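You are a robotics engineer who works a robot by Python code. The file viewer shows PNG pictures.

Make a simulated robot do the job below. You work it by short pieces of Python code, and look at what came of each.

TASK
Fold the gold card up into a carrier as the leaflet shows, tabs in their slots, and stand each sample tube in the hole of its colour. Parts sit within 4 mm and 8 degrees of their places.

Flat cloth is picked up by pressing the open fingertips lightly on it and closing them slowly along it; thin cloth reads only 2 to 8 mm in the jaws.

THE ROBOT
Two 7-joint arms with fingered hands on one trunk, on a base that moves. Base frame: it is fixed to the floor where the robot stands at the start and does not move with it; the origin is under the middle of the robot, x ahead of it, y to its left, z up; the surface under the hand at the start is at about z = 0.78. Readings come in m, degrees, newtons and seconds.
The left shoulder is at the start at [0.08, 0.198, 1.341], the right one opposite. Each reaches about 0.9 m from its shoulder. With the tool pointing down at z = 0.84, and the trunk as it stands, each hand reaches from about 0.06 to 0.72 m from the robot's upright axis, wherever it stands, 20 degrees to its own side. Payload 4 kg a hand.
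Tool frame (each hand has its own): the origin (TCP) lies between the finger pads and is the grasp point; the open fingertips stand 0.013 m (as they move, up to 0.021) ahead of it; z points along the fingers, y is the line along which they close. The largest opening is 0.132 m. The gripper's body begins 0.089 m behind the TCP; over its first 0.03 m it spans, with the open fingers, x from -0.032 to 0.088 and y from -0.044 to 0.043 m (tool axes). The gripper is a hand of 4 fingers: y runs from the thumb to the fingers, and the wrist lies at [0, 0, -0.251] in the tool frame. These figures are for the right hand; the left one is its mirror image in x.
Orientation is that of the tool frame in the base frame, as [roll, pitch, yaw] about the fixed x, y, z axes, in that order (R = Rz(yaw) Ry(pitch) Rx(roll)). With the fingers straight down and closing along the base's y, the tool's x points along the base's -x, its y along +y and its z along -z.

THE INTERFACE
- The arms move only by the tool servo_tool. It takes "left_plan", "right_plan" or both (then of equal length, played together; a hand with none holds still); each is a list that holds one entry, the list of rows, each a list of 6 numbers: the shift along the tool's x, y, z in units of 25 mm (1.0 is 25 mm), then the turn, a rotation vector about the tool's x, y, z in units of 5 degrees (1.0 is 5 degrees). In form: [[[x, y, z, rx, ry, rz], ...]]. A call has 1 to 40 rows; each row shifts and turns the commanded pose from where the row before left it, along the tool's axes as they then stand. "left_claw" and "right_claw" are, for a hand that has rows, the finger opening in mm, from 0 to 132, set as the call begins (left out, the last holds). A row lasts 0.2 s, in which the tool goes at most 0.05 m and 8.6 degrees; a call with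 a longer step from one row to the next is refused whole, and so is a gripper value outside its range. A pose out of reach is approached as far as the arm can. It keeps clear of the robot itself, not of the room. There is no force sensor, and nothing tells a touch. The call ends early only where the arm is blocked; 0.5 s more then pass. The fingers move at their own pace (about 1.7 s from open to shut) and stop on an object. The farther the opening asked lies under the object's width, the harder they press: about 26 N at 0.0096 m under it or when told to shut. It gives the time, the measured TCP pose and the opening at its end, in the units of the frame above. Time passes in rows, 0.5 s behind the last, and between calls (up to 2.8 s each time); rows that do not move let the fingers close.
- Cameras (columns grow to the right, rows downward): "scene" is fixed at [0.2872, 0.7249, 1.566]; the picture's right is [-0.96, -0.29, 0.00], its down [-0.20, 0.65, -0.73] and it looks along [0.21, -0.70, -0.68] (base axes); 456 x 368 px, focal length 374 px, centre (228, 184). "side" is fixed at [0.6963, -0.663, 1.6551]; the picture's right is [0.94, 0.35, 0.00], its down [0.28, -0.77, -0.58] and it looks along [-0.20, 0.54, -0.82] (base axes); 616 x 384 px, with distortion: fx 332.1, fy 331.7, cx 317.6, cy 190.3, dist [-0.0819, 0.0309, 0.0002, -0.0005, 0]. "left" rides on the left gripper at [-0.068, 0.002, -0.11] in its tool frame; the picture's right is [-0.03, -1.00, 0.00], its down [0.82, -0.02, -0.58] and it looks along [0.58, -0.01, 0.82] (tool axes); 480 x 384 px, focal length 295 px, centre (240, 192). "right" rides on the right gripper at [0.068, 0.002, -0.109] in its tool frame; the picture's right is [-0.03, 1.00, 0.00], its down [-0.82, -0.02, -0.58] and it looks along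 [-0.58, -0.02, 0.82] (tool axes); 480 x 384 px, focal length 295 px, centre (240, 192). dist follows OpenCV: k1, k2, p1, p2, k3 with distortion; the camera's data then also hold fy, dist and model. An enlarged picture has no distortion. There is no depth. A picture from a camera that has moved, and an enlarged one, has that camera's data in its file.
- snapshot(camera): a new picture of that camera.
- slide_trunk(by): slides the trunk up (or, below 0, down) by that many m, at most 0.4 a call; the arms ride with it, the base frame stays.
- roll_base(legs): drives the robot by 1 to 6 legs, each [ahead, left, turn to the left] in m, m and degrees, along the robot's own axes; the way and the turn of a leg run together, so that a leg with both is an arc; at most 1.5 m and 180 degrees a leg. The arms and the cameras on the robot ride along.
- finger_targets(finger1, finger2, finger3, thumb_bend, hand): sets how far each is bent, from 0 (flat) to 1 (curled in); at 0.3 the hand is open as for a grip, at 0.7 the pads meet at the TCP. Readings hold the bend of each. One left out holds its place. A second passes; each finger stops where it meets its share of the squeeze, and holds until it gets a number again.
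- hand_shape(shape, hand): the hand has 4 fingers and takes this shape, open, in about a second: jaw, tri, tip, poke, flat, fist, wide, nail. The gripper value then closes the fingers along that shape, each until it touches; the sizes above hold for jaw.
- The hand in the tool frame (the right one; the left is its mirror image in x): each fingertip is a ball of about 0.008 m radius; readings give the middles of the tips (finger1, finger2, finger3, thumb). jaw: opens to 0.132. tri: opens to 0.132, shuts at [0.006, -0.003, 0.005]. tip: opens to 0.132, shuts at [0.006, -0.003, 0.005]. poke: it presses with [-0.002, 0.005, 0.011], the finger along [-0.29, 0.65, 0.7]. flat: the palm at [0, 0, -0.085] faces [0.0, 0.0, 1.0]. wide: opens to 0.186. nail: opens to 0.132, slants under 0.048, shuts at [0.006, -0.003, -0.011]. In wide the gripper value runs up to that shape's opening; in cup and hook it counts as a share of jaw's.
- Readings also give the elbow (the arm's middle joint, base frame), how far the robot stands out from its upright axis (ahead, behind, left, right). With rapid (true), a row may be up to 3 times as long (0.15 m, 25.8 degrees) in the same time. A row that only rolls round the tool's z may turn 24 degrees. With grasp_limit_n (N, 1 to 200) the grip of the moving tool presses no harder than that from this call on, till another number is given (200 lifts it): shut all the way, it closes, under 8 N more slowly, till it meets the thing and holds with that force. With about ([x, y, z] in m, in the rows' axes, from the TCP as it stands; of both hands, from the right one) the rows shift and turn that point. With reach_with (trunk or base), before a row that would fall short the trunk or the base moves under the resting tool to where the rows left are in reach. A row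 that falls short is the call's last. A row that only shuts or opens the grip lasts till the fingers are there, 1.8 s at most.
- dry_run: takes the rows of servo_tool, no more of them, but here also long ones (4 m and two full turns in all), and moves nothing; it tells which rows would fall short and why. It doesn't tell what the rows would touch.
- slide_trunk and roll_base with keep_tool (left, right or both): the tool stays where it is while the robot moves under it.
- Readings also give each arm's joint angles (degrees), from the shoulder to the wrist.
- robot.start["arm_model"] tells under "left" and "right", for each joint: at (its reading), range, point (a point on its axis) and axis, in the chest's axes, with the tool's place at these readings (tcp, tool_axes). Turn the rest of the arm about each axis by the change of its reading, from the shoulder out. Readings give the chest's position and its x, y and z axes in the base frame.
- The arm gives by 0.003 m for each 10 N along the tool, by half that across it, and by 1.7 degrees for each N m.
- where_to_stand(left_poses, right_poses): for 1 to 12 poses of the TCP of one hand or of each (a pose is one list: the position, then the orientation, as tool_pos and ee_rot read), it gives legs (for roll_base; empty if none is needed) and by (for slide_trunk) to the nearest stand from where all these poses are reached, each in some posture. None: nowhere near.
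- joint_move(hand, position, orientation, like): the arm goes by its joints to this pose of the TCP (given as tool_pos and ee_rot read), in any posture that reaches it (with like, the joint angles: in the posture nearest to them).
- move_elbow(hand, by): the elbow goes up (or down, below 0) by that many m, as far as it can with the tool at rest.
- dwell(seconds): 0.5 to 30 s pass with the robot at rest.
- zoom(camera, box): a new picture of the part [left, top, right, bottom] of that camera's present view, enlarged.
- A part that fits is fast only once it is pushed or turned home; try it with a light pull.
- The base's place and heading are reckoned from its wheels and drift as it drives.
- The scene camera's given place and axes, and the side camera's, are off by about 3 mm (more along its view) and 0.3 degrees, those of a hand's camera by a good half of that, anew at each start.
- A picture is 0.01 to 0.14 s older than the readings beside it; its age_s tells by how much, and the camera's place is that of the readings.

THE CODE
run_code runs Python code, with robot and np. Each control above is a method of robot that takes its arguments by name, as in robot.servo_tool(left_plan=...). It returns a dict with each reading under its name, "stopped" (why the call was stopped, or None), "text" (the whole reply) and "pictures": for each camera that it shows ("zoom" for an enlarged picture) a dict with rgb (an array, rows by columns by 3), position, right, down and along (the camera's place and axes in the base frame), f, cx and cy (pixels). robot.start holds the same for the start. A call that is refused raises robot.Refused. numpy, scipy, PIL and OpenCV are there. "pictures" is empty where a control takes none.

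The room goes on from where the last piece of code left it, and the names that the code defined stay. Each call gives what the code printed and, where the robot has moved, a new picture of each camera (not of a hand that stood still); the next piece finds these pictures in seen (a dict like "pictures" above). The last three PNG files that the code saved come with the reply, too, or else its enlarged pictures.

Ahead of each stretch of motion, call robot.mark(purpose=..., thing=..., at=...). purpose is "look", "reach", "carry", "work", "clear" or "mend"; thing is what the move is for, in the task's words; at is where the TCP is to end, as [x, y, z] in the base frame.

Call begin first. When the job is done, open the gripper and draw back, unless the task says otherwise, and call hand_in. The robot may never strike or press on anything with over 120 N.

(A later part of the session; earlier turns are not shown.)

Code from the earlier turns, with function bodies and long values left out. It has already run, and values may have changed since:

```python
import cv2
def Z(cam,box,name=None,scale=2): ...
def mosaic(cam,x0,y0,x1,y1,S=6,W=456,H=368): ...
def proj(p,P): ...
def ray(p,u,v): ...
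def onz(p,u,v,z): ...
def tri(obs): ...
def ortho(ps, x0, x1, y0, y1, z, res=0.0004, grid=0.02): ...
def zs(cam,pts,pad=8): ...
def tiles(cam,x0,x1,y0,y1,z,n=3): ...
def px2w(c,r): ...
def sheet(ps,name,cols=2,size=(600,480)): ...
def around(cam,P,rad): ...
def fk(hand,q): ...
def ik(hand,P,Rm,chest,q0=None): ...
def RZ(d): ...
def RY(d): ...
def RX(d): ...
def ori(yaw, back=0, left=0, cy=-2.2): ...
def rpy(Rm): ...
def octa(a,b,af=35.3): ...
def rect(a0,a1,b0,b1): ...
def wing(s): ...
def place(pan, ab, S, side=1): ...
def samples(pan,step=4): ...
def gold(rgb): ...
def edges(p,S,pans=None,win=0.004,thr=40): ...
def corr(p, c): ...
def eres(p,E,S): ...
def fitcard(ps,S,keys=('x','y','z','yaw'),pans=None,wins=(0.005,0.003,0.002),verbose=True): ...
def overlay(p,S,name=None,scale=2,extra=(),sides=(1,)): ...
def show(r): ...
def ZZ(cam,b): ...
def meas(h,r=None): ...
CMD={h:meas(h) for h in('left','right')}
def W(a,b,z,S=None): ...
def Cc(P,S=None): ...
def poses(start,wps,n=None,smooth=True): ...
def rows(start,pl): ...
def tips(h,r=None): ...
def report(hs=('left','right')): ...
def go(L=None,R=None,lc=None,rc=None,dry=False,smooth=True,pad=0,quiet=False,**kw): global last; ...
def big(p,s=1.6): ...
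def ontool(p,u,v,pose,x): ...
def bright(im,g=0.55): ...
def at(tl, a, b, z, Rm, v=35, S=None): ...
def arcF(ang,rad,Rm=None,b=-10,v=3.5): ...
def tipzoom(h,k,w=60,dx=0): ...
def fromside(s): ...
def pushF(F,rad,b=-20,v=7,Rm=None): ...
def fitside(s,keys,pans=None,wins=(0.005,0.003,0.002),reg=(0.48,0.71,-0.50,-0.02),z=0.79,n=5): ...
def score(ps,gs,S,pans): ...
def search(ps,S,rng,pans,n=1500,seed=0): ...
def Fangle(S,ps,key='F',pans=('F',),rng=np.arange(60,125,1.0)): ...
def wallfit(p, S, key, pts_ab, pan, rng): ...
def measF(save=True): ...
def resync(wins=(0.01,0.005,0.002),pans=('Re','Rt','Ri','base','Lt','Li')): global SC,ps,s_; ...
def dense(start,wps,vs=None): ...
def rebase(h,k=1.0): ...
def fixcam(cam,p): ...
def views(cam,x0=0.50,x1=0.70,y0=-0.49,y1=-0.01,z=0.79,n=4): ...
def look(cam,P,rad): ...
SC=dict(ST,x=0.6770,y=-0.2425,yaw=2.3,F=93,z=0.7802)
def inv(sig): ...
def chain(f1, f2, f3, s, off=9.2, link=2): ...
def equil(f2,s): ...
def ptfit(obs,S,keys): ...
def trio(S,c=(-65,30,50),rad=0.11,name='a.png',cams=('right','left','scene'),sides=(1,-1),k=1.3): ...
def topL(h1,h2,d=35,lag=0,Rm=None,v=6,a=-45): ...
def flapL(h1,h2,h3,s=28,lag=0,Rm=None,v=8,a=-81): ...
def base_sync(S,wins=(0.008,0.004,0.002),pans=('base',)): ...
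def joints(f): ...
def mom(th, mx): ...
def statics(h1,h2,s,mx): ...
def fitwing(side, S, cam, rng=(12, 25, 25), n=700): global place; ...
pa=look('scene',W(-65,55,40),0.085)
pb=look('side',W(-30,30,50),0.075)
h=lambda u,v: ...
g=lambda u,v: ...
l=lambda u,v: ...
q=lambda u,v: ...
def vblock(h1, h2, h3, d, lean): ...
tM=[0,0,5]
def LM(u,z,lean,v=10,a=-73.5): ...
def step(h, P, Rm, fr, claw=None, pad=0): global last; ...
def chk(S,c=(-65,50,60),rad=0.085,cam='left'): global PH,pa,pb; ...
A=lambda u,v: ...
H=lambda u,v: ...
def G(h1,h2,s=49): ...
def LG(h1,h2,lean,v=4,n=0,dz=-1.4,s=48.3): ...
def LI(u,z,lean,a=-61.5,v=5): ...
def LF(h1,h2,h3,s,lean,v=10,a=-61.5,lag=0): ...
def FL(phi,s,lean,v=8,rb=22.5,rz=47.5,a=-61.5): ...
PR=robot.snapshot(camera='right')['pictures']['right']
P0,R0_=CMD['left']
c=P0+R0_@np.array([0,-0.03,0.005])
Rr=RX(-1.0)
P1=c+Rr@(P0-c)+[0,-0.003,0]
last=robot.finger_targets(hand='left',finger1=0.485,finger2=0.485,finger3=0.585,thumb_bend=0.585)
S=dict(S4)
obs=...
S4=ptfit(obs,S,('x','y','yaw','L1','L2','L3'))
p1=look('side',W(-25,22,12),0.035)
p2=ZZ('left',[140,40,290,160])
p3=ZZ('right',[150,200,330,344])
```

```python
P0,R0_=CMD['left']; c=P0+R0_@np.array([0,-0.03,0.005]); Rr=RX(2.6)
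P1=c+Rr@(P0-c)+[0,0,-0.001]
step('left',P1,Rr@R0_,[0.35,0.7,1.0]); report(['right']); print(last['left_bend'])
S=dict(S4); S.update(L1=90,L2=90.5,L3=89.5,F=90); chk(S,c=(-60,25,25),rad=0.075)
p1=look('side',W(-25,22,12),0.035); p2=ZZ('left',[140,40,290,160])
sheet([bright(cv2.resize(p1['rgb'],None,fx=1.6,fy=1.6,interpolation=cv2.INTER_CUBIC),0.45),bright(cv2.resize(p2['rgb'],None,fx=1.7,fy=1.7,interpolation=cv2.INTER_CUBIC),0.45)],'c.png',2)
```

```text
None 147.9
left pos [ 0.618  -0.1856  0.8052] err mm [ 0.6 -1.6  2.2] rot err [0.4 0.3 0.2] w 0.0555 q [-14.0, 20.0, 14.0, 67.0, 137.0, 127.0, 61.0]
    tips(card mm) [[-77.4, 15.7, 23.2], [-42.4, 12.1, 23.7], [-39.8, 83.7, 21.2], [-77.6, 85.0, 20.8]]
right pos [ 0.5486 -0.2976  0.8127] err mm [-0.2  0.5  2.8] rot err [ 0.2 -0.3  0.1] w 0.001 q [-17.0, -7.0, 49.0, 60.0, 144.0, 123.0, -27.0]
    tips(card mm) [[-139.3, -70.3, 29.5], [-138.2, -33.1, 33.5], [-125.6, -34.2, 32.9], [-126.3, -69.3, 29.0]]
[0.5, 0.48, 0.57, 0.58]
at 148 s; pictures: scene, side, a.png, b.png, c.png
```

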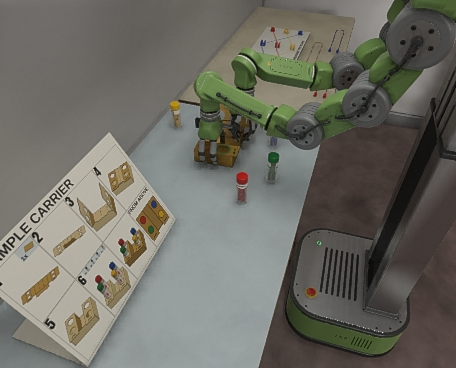

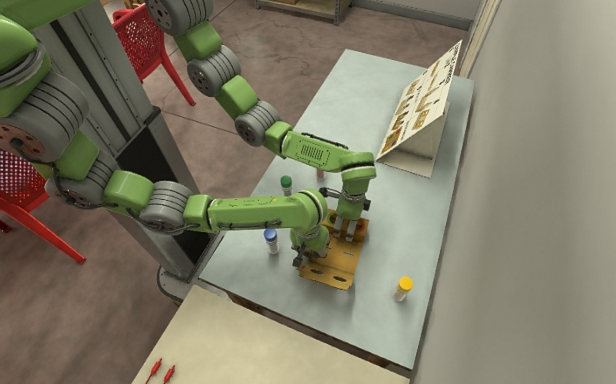

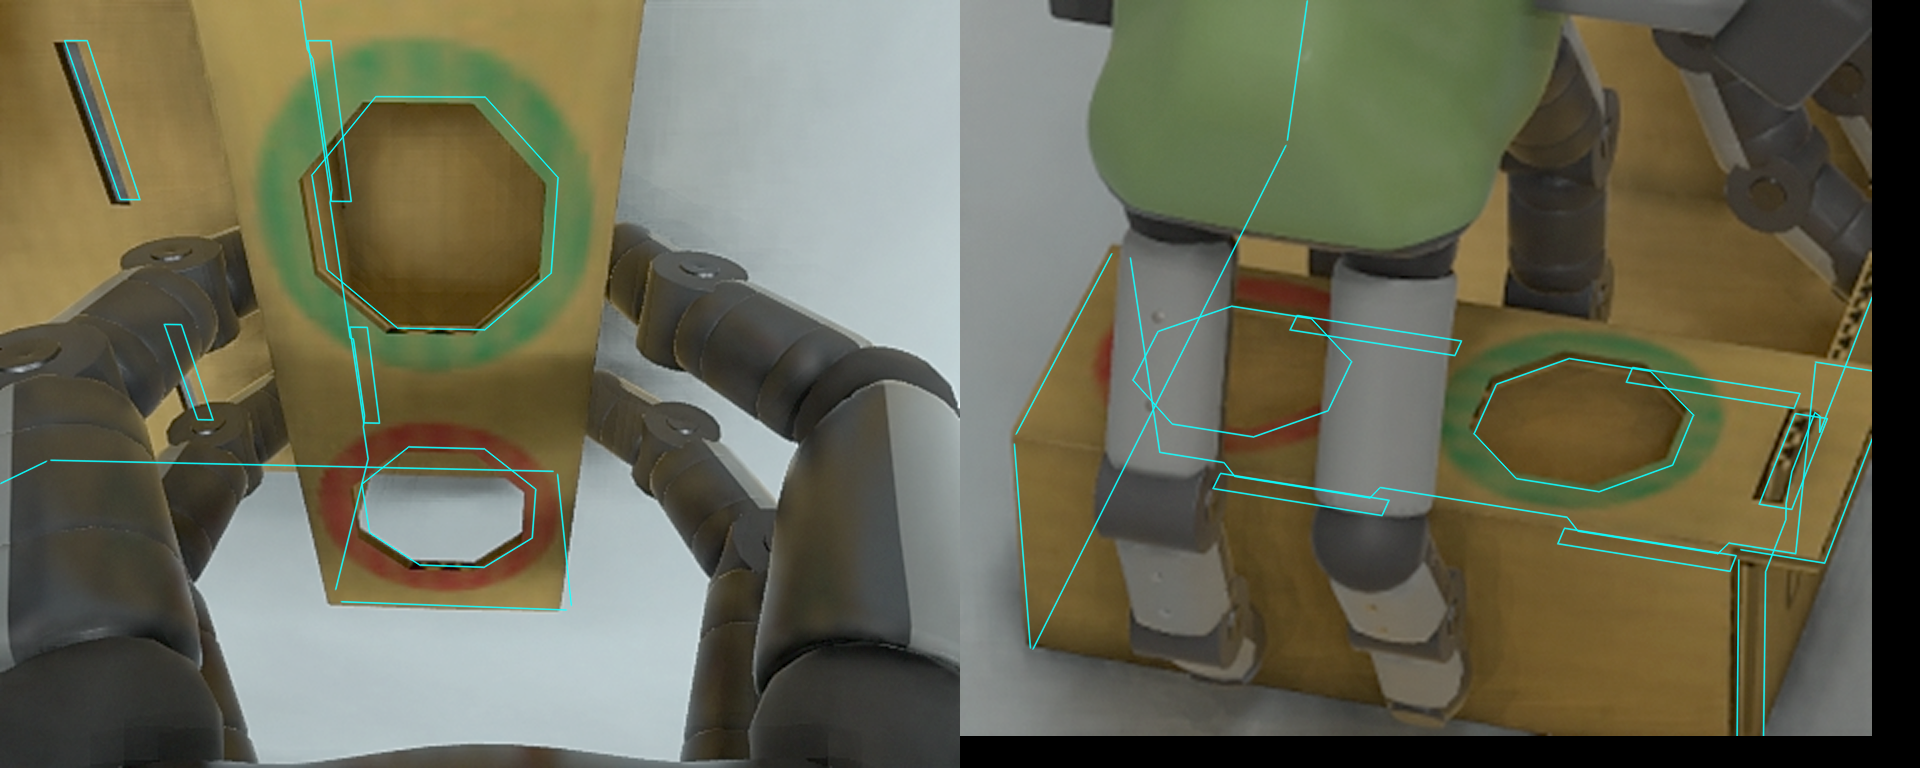

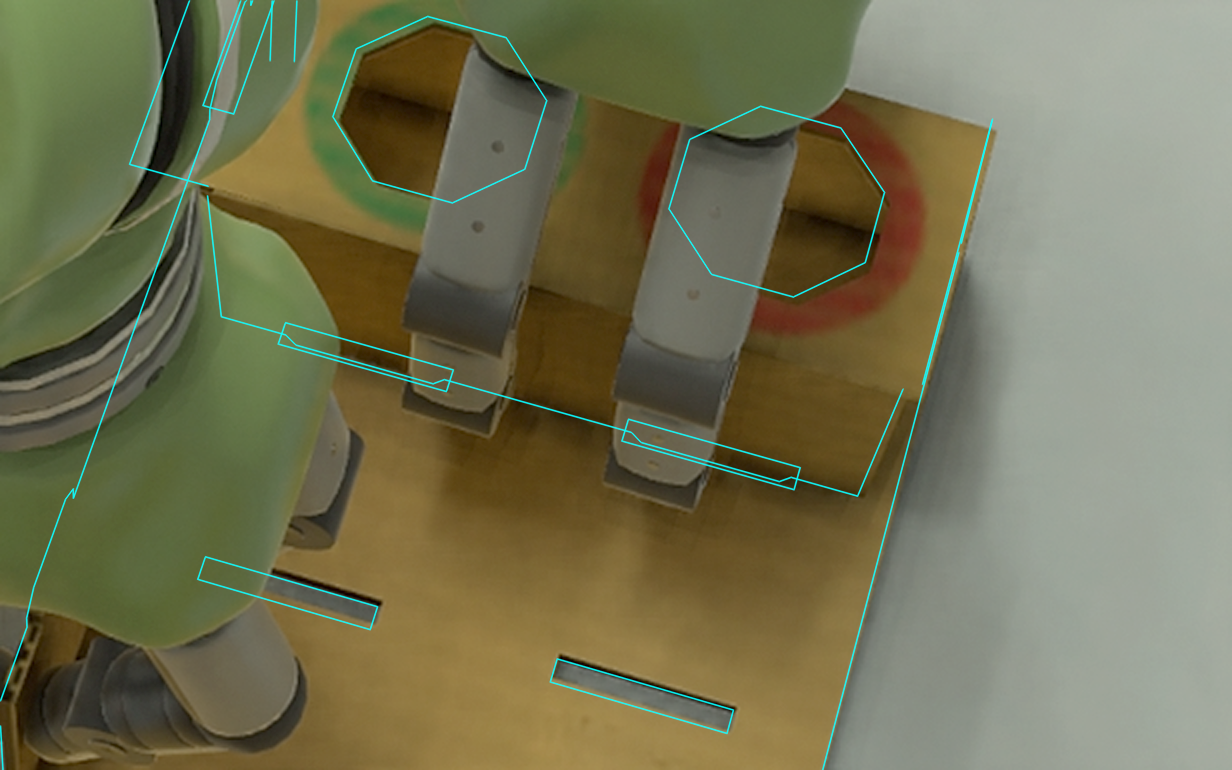

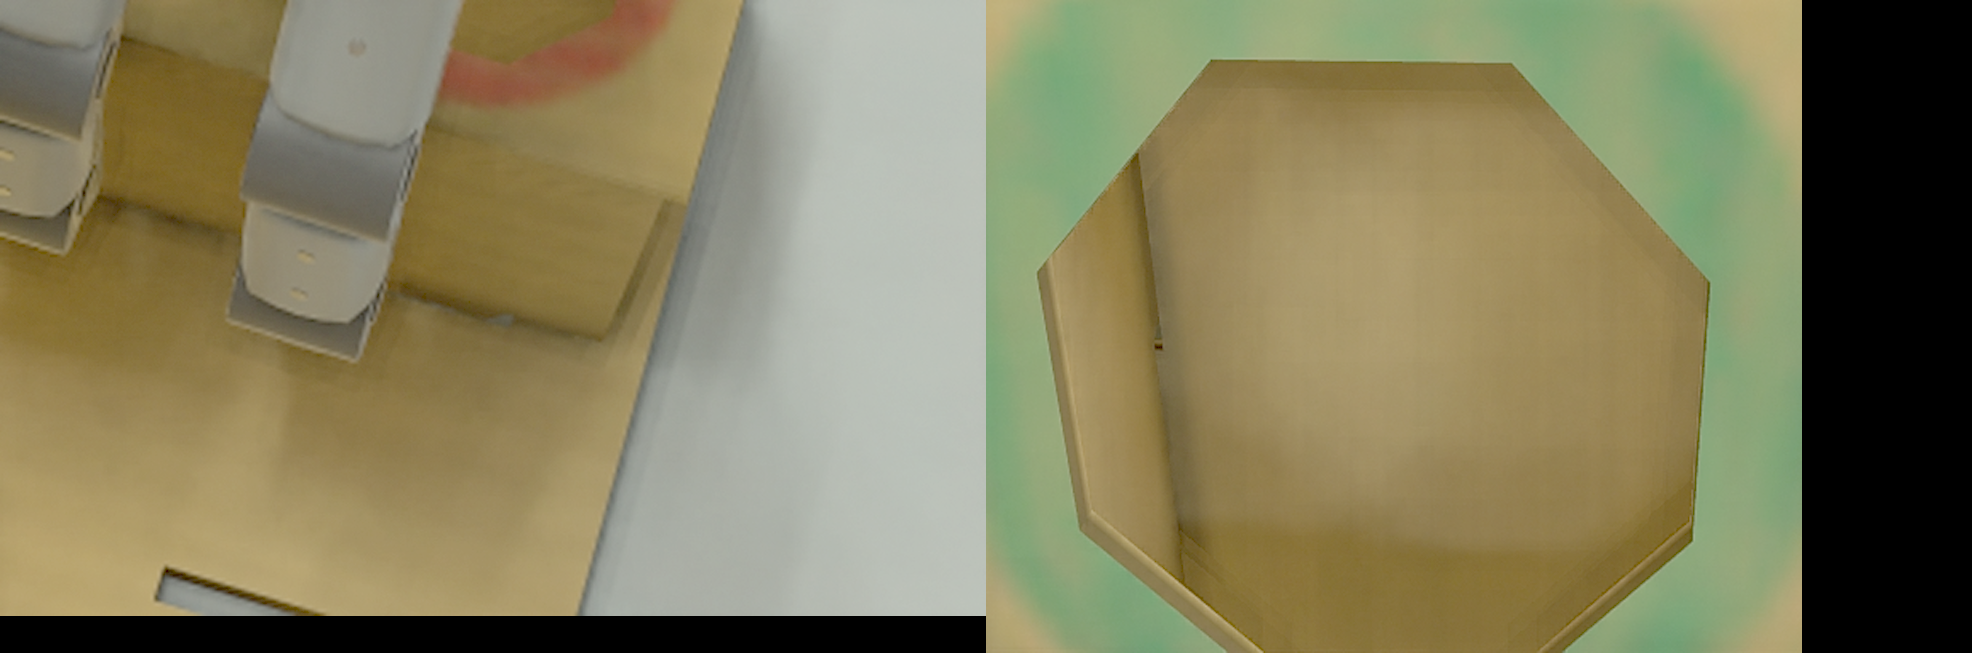

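```python
obs=[(pa,'Le',(0,78.6),-1,*A(1029,646)),(pa,'Lt',(0,178.6),-1,*A(1110,247)),(pa,'Lt',(0,124.1),-1,*A(1012,435)),(pa,'Lt',(-143.1,124.1),-1,*A(1821,561)),
(PH,'Lt',(0,178.6),-1,*H(329,604)),(PH,'Lt',(0,124.1),-1,*H(560,610)),(PH,'Lt',(-111.6,158.5),-1,*H(364,101)),(PH,'Lt',(-111.6,143.9),-1,*H(472,103)),(PH,'base',(-82.3,-22.3),1,*H(131,205)),(PH,'base',(-114.2,-26.9),1,*H(54,43)),
(pb,'Li',(-6.3,221.7),-1,*H(857,496)),(pb,'Lt',(0,178.6),-1,*H(921,400)),(pb,'Lt',(0,124.1),-1,*H(996,131)),(pb,'base',(-17.5,-22.3),1,*H(737,704)),(pb,'base',(-49.4,-22.3),1,*H(560,654)),(pb,'base',(-82.3,-22.3),1,*H(383,601))]
S4=ptfit(obs,S,('x','y','yaw','L1','L2','L3')); print(joints((S4['L1'],S4['L2'])))
SC.update(x=S4['x'],y=S4['y'],yaw=S4['yaw'])
robot.mark(purpose='clear',thing='left inner wall of the gold card',at=CMD['left'][0].tolist())
P0,R0_=CMD['left']
step('left',P0+[0,0.001,0.001],R0_,[0.5,1.0],claw=90)
S=dict(S4); chk(S,c=(-60,25,25),rad=0.075)
p1=look('side',W(-25,22,12),0.035); p2=look('scene',W(-131,52,45),0.045)
sheet([bright(cv2.resize(p1['rgb'],None,fx=1.6,fy=1.6,interpolation=cv2.INTER_CUBIC),0.45),bright(cv2.resize(p2['rgb'],None,fx=1.7,fy=1.7,interpolation=cv2.INTER_CUBIC),0.6)],'c.png',2)
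```

```text
{'x': 0.6794, 'y': -0.2399, 'yaw': 2.5542, 'L1': 91.7897, 'L2': 88.6139, 'L3': 92.1433} res [-0.2 -0.1  0.4 -0.1  0.7 -1.4  0.3 -0.6  1.1 -0.2 -0.4  0.3  0.1  0.1
  0.2 -0.   0.7 -0.1  0.6  0.2  0.6  0.2  0.3 -0.9 -0.5  0.1 -0.2  0.6
 -0.1  0.3 -0.6  0.3]
[array([78.6,  2.6]), array([77.17896091, 48.0778039 ]), array([22.68031347, 47.69384205])]
None 148.8
left pos [ 0.6184 -0.1819  0.8036] err mm [ 1.   1.1 -0.4] rot err [0.6 0.3 0.1] w 0.0575 q [-14.0, 20.0, 14.0, 67.0, 137.0, 127.0, 60.0]
    tips(card mm) [[-77.9, 15.8, 21.1], [-41.9, 11.5, 22.9], [-39.3, 92.1, 19.7], [-77.0, 92.7, 19.4]]
at 149 s; pictures: scene, left, side, a.png, b.png, c.png
```

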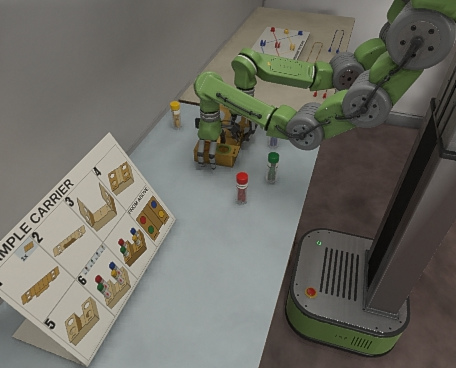

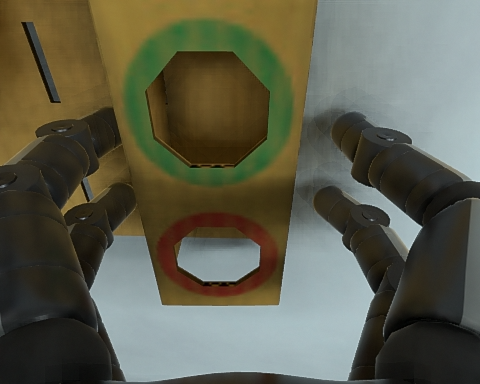

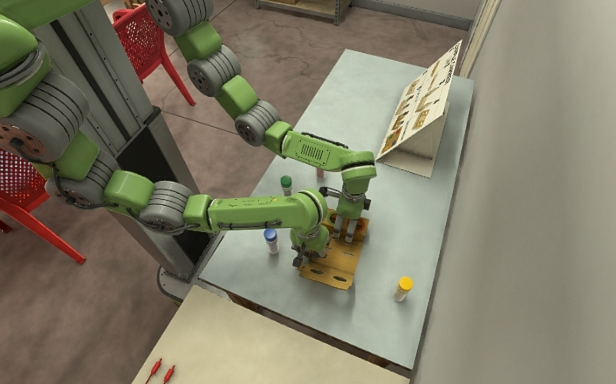

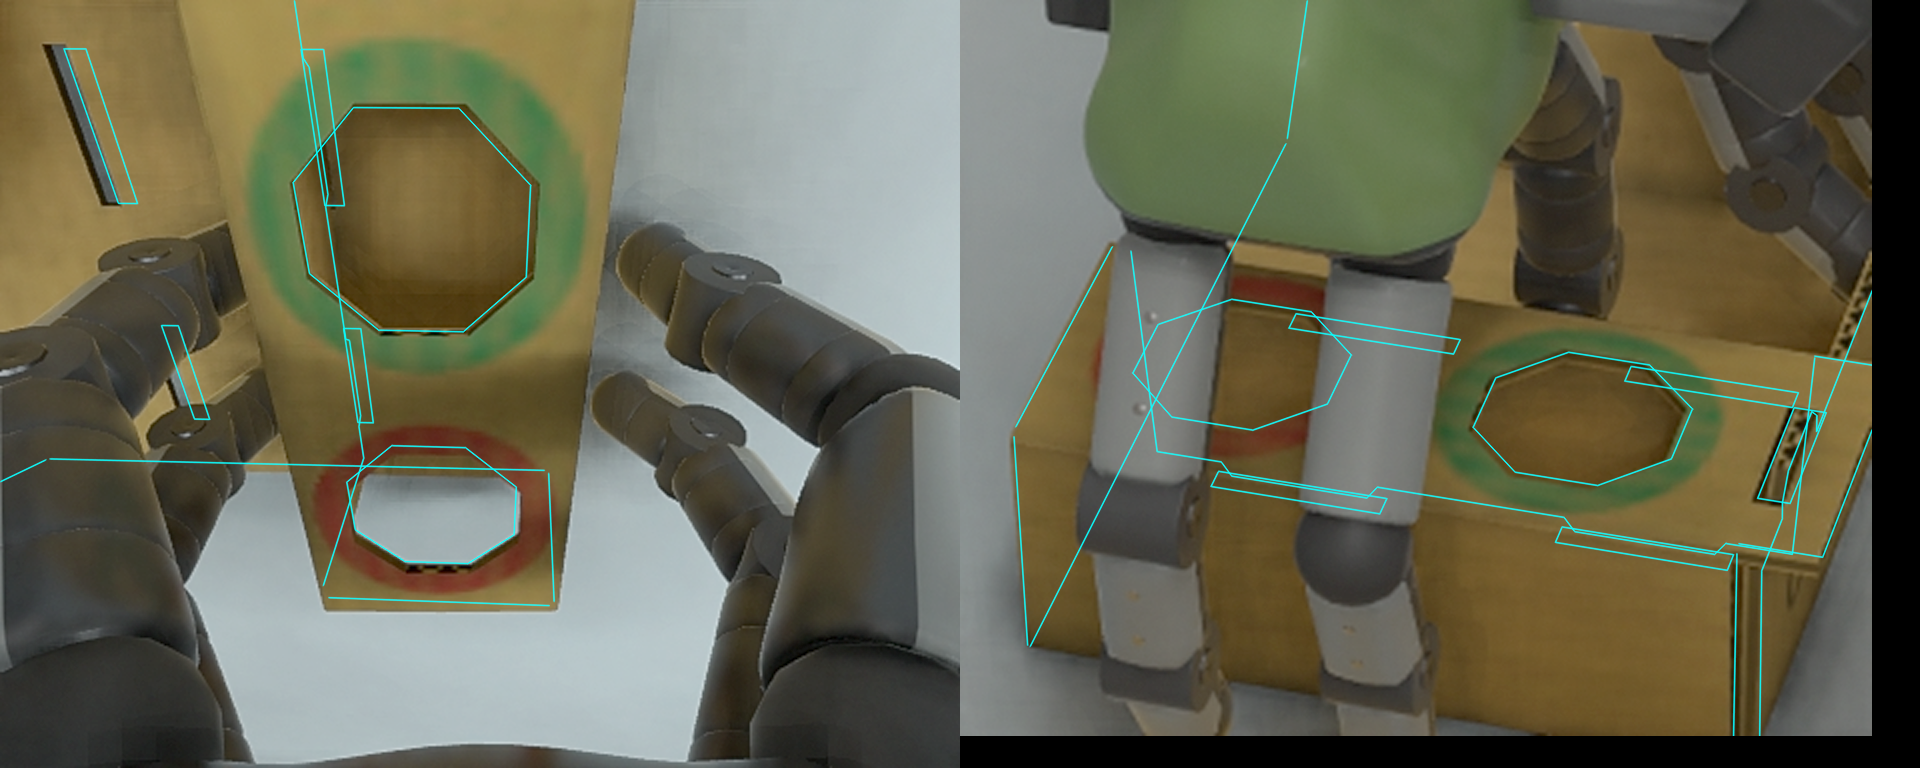

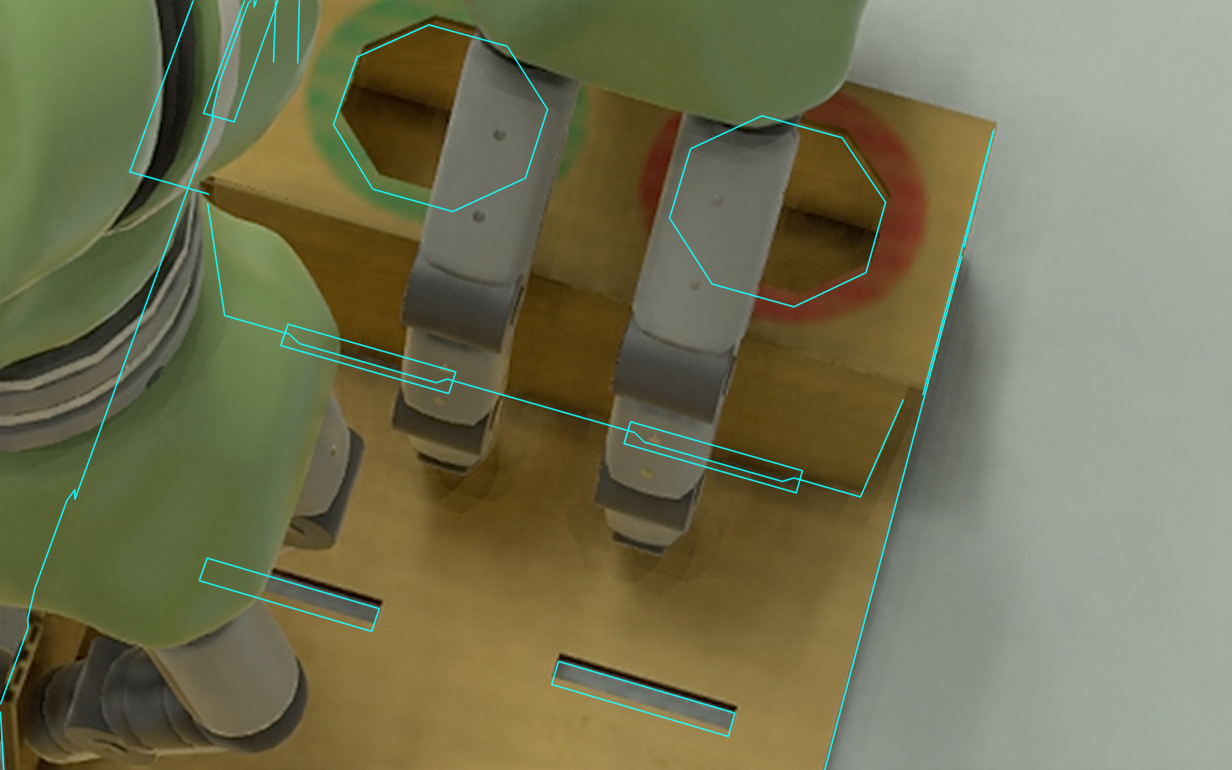

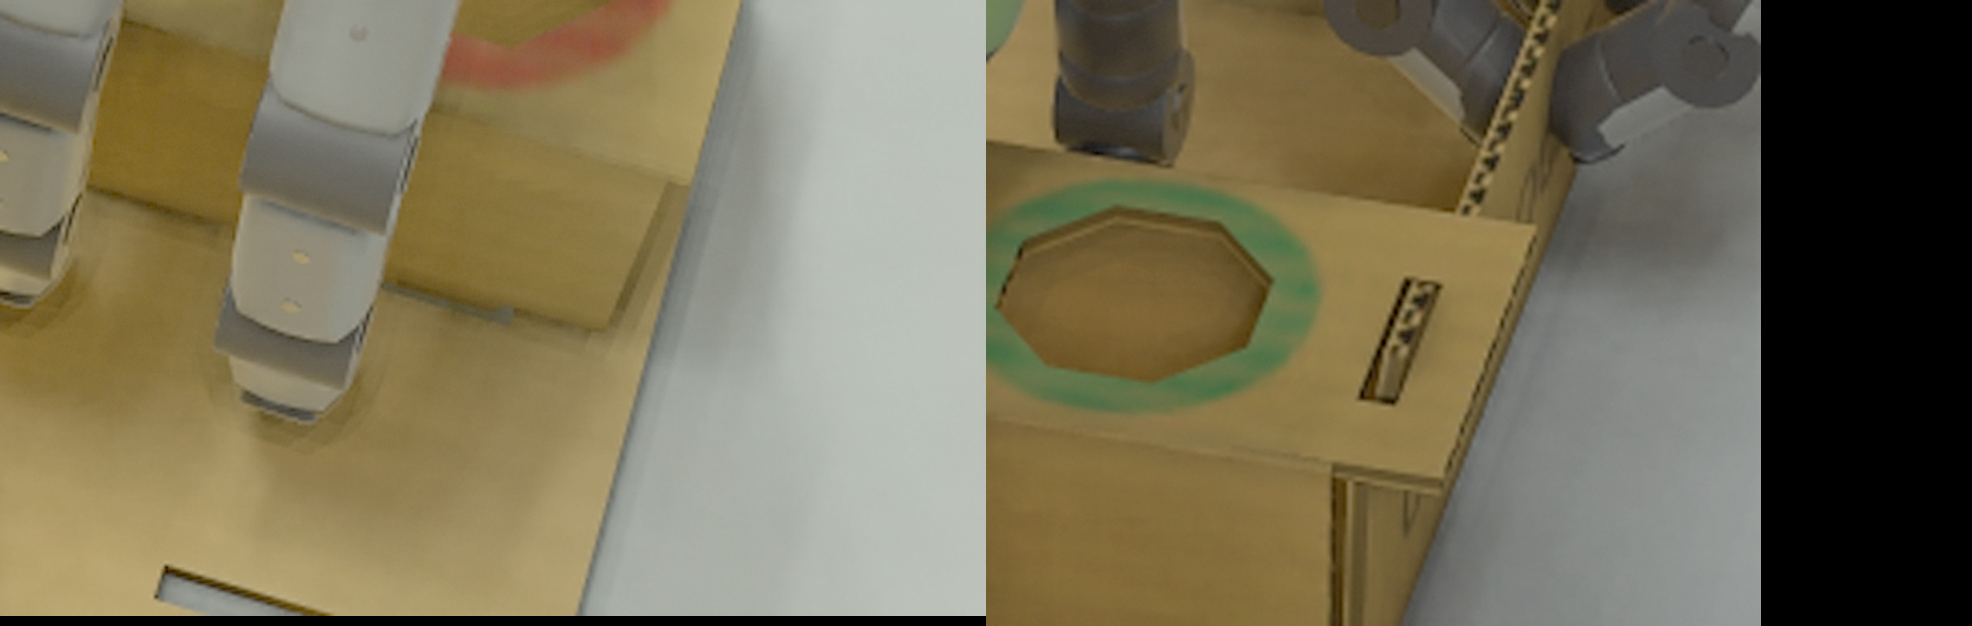

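```python
S=dict(SC); S.update(L1=90,L2=89.5,L3=90.5,F=90,R1=53,R2=1,R3=0)
ps=views('side',n=3,y0=-0.43,y1=-0.15)+[look('side',W(-40,-130,70),0.07)]
S2,E=fitcard(ps,S,keys=('x','y','yaw','R1','R2','R3'),pans=['base','Re','Rt','Ri'],wins=(0.006,0.003,0.002))
pb=look('side',W(-65,-90,40),0.12); PR=robot.snapshot(camera='right')['pictures']['right']
sheet([bright(overlay(pb,S2,None,1.6,sides=(-1,)),0.7),bright(overlay(PR,S2,None,1.6,sides=(1,)),0.7)],'a.png',2)
report()
```

```text
{'x': 0.6793, 'y': -0.2396, 'yaw': 2.4665, 'R1': 51.1483, 'R2': 2.3265, 'R3': -6.168} 304 med 0.08
left pos [ 0.6184 -0.1819  0.8036] err mm [ 1.   1.1 -0.4] rot err [0.6 0.3 0.1] w 0.0575 q [-14.0, 20.0, 14.0, 67.0, 137.0, 127.0, 60.0]
    tips(card mm) [[-77.9, 15.8, 21.1], [-41.9, 11.5, 22.9], [-39.3, 92.1, 19.7], [-77.0, 92.7, 19.4]]
right pos [ 0.5486 -0.2976  0.8126] err mm [-0.2  0.5  2.7] rot err [ 0.2 -0.3  0.2] w 0.001 q [-17.0, -7.0, 49.0, 60.0, 144.0, 123.0, -27.0]
    tips(card mm) [[-139.4, -70.3, 29.4], [-138.4, -33.1, 33.4], [-125.8, -34.1, 32.8], [-126.4, -69.2, 28.9]]
at 149 s; pictures: a.png
```

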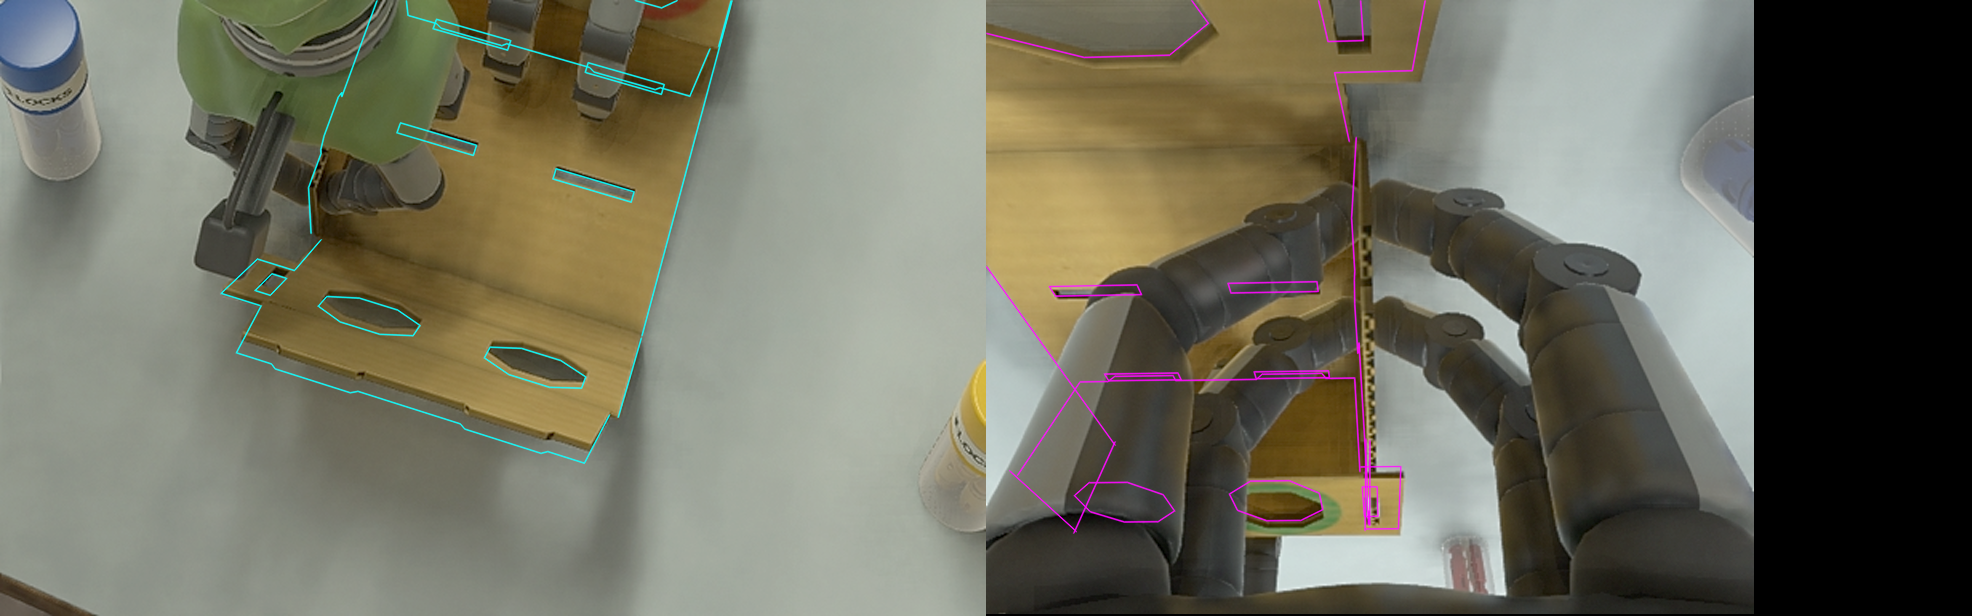

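```python
SC.update(x=S2['x'],y=S2['y'],yaw=S2['yaw'])
def RO(lean,yaw=0): return ori(yaw,0,-lean,cy=SC['yaw'])
def RM(u,z,lean,v=10,a=-63,yaw=0): return at(tM,a,-u,z,RO(lean,yaw),v)
print(RO(0)@np.array([0,1,0]),RO(20)@np.array([0,0,1]))
wl=[LI(4,62,10,-62,v=16),LI(22,68,17,-63,v=12),LI(37,64,20,-63,v=8),LI(37,54,20,-63,v=3)]
P0,R0_=CMD['right']
wr=[(P0+[0,0,0.004],R0_,5,3),RM(54,75,7,22,-131,88),RM(85,135,14,30,-105,55),RM(140,162,24,30,-72,15),RM(172,143,30,20,-63,0)]
go(L=wl,R=wr,dry=True)
go(R=wr+[RM(135,77.5,30),RM(127,81,10),RM(115,81,-8),RM(104,76,-18),RM(93,68,-22)],dry=True)
```

```text
[-0.04303592  0.99907353  0.        ] [-0.01471915  0.34170327 -0.93969262]
21 every row is in reach
left fingertips at the last pose, as now bent (base frame): [[0.597, -0.21, 0.832], [0.634, -0.212, 0.833], [0.629, -0.111, 0.798], [0.592, -0.112, 0.797]]
right fingertips at the last pose, as now bent (base frame): [[0.605, -0.41, 0.925], [0.641, -0.409, 0.925], [0.641, -0.419, 0.918], [0.606, -0.421, 0.918]]
38 right hand would fall short: row 37, 38 (row 37: the arm would meet the other arm; short by 0.006 m and 2.0 degrees; the last pose is in reach with the trunk moved by -0.05 m; with reach_with the robot looks for a place from which the rows are in reach)
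right fingertips at the last pose, as now bent (base frame): [[0.602, -0.33, 0.845], [0.638, -0.329, 0.845], [0.639, -0.341, 0.849], [0.603, -0.342, 0.85]]
at 149 s; pictures: scene, side
```

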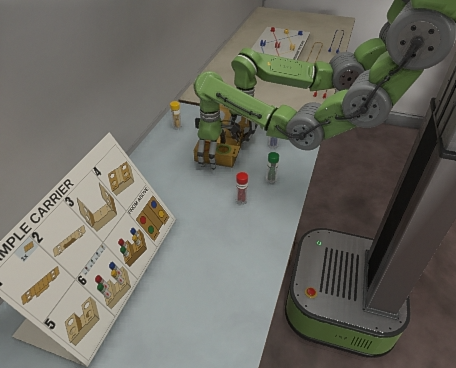

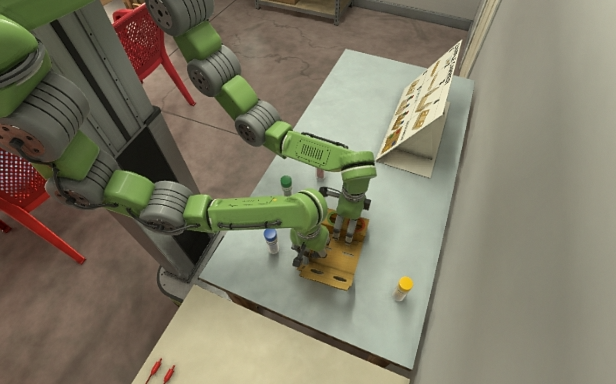

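```python
robot.mark(purpose='reach',thing='right wing of the gold card',at=wr[-1][0].tolist())
go(L=wl,R=wr,rc=50)
S=dict(SC); S.update(L1=90,L2=89.5,L3=90.5,F=90,R1=52,R2=2,R3=0); chk(S,c=(-65,-40,50),rad=0.13,cam='right')
```

```text
rows 21 t 153.7
left pos [ 0.6133 -0.1566  0.8217] err mm [ 0.8 -2.7  3.6] rot err [0.1 0.1 0. ] w 0.0905 q [-2.0, 15.0, 16.0, 74.0, 154.0, 128.0, 53.0]
    tips(card mm) [[-80.4, 32.8, 57.8], [-44.2, 32.8, 58.0], [-44.5, 134.2, 21.3], [-81.2, 134.0, 20.8]]
right pos [ 0.6229 -0.4174  0.9239] err mm [-0.9 -0.7 -0.9] rot err [ 0.2 -0.3 -0.1] w 0.0495 q [11.0, 13.0, 40.0, 58.0, 149.0, 152.0, 26.0]
    tips(card mm) [[-81.9, -144.0, 158.0], [-46.5, -144.2, 158.5], [-45.8, -200.6, 125.3], [-82.0, -201.4, 125.0]]
at 154 s; pictures: scene, right, left, side, a.png, b.png
```

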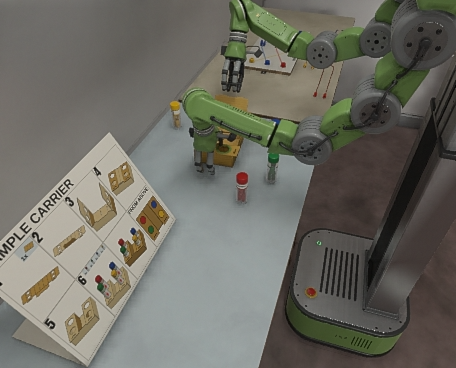

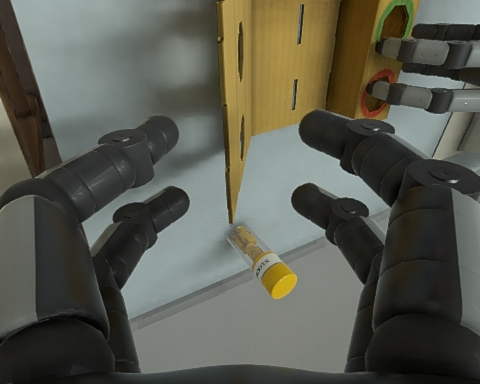

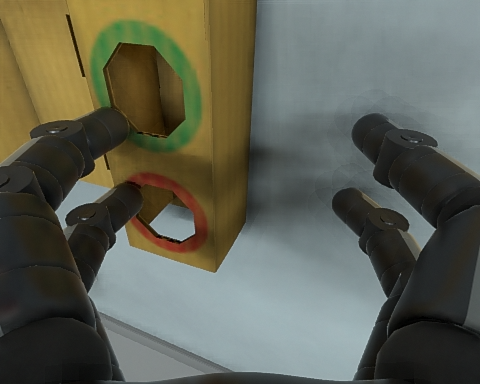

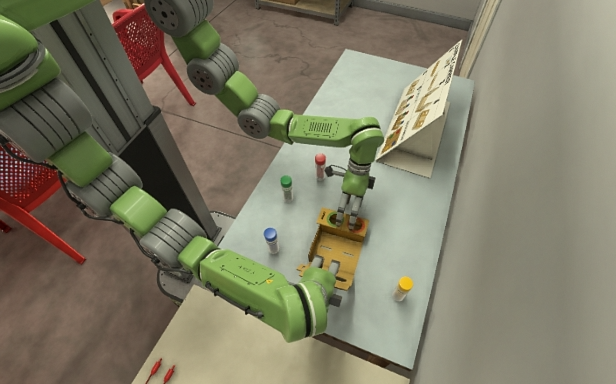

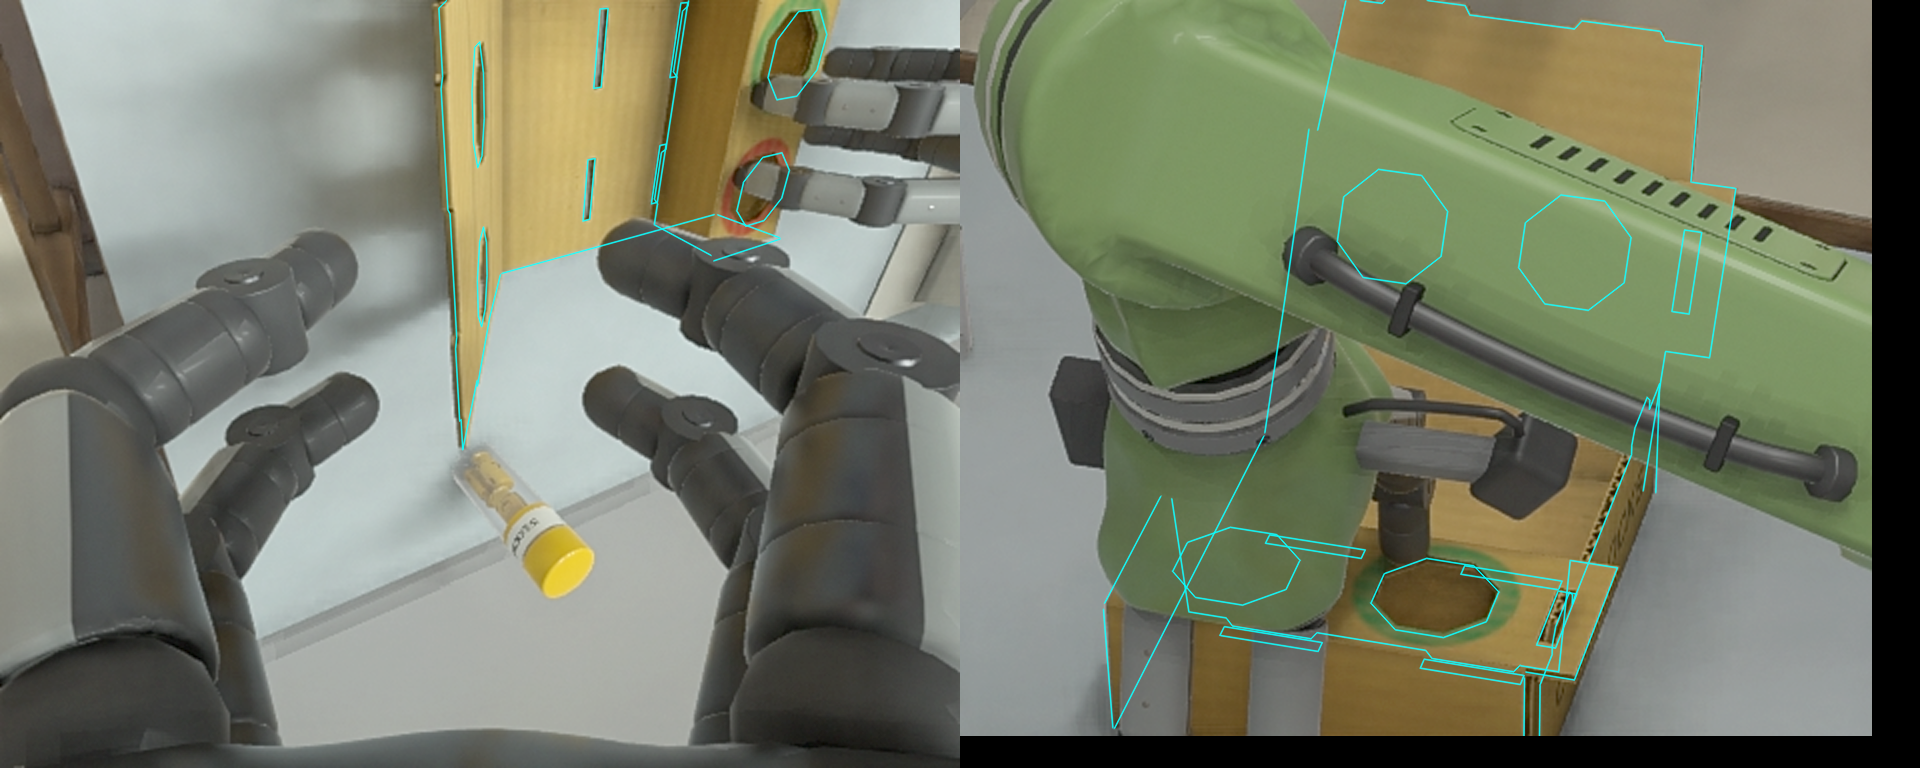

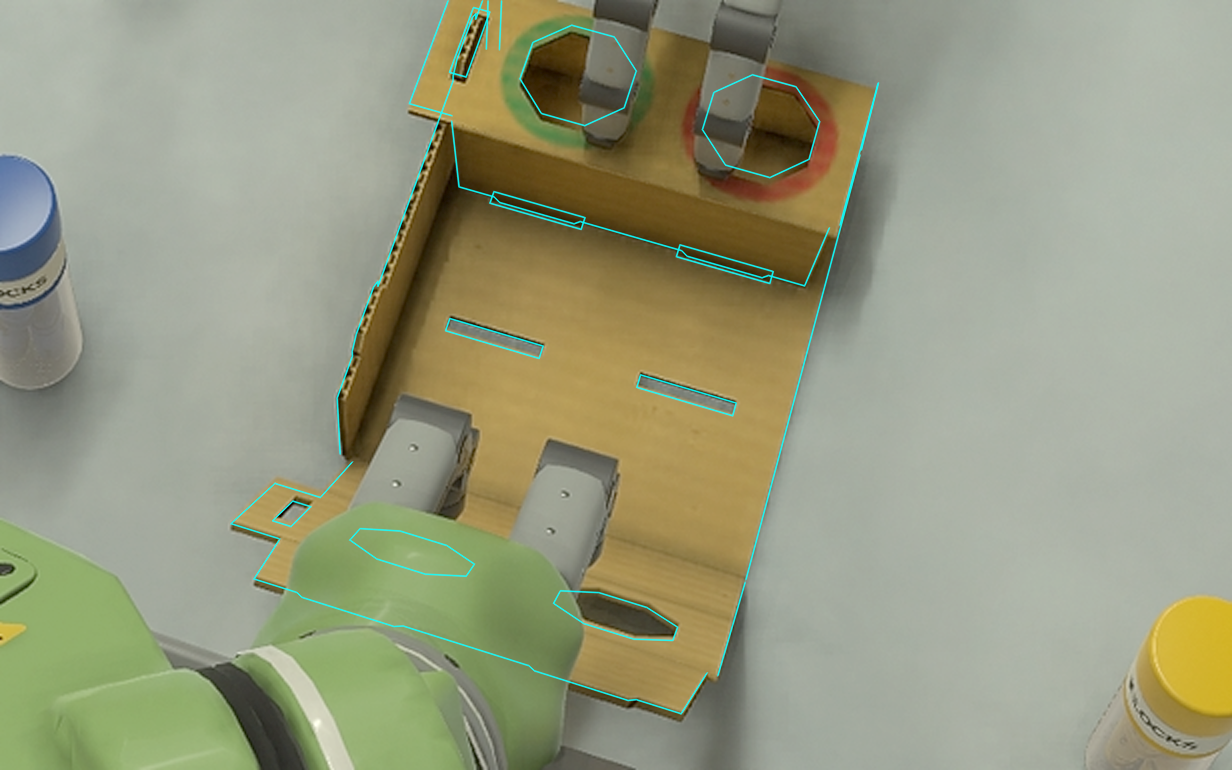

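```python
g0=G(52,2,48.3); print(g0)
wr=[RM(158,110,32,16,-62.5),RM(g0[0]-0.7,g0[1]+0.8,32,10,-62.5)]
robot.mark(purpose='reach',thing='right top of the gold card',at=wr[-1][0].tolist())
go(R=wr,rc=26)
last=robot.servo_tool(right_plan=[[[0]*6]],right_claw=0); report(); print(last['time_s'],last['right_fingertips'])
```

```text
[135.00262481  77.53001012]
rows 9 t 155.8
right pos [ 0.6224 -0.378   0.8606] err mm [-0.3  1.1  0.5] rot err [ 0.1 -0.3  0. ] w 0.0265 q [7.0, 14.0, 28.0, 61.0, 163.0, 134.0, 39.0]
    tips(card mm) [[-80.8, -115.5, 90.8], [-44.9, -115.2, 89.6], [-43.3, -150.6, 67.9], [-81.0, -150.6, 67.4]]
left pos [ 0.6134 -0.1543  0.8209] err mm [ 0.9 -0.4  2.8] rot err [0.1 0.1 0.1] w 0.0893 q [-2.0, 15.0, 16.0, 74.0, 155.0, 128.0, 53.0]
    tips(card mm) [[-79.1, 36.1, 56.4], [-44.9, 37.1, 56.5], [-44.4, 136.5, 20.5], [-81.1, 136.2, 20.0]]
right pos [ 0.6225 -0.3784  0.8609] err mm [-0.2  0.7  0.8] rot err [ 0.1 -0.4 -0.1] w 0.0013 q [7.0, 14.0, 28.0, 61.0, 163.0, 134.0, 39.0]
    tips(card mm) [[-80.3, -125.2, 83.0], [-45.2, -126.8, 83.1], [-44.7, -140.5, 73.0], [-80.5, -140.6, 74.7]]
157.3 [[0.0176, 0.0092, 0.0061], [-0.0175, 0.0078, 0.0054], [-0.0179, -0.0092, 0.0067], [0.0179, -0.0083, 0.0049]]
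at 157 s; pictures: scene, right, side
```

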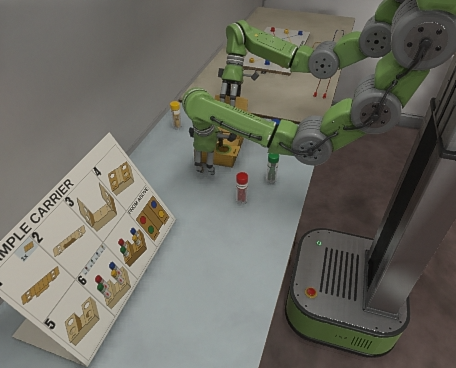

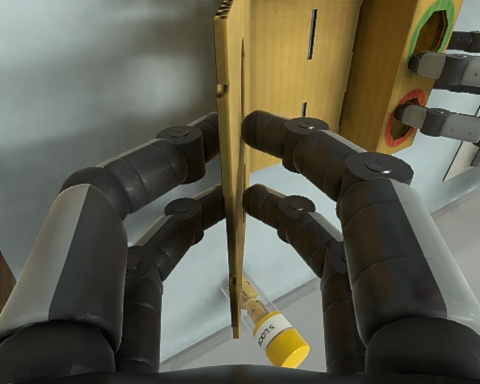

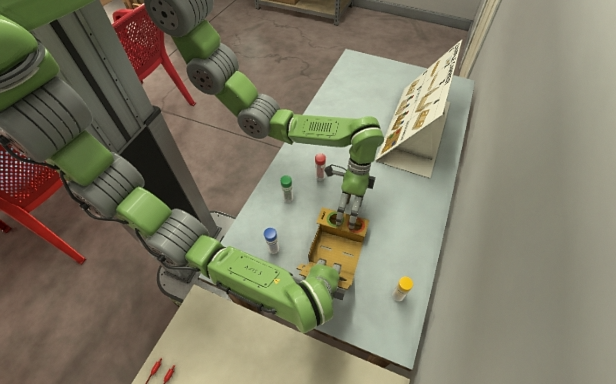

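```python
def RG(h1,h2,lean,v=5,n=0,dz=0.0,s=48.0):
    g_=G(h1,h2,s); w=RM(g_[0],g_[1]+dz,lean,v,-62.5); return w+((n,) if n else ())
wr=[RG(51,15,9,5,3,-0.5),RG(46,36,-3,5,2,-1.2),RG(41,56,-13,6,2,-1.5)]
robot.mark(purpose='work',thing='right top of the gold card',at=wr[-1][0].tolist())
go(R=wr+[RG(36,73,-19,6,2,-1.5),RG(33,87,-22,6,2,-1.5)],dry=True)
go(R=wr); report(['left'])
S.update(R1=42,R2=53,R3=-2); chk(S,c=(-65,-60,50),rad=0.11,cam='right')
```

```text
14 every row is in reach
right fingertips at the last pose, as now bent (base frame): [[0.602, -0.327, 0.841], [0.638, -0.326, 0.843], [0.639, -0.342, 0.848], [0.603, -0.344, 0.849]]
rows 10 t 159.8
right pos [ 0.6222 -0.3487  0.8657] err mm [ 0.8 -0.5  4.7] rot err [-0.1 -0.4 -0.2] w 0.0 q [-19.0, 15.0, 35.0, 55.0, 114.0, 139.0, 49.0]
    tips(card mm) [[-79.4, -101.7, 83.0], [-44.0, -101.4, 84.2], [-44.0, -113.9, 84.9], [-79.9, -114.9, 84.0]]
left pos [ 0.6133 -0.1543  0.8208] err mm [ 0.8 -0.4  2.7] rot err [-0.1 -0.1 -0.1] w 0.0899 q [-2.0, 15.0, 15.0, 74.0, 155.0, 128.0, 53.0]
    tips(card mm) [[-79.4, 36.3, 56.4], [-45.2, 37.1, 56.6], [-44.2, 136.4, 20.3], [-80.9, 136.2, 19.7]]
at 160 s; pictures: scene, right, side, a.png, b.png
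```

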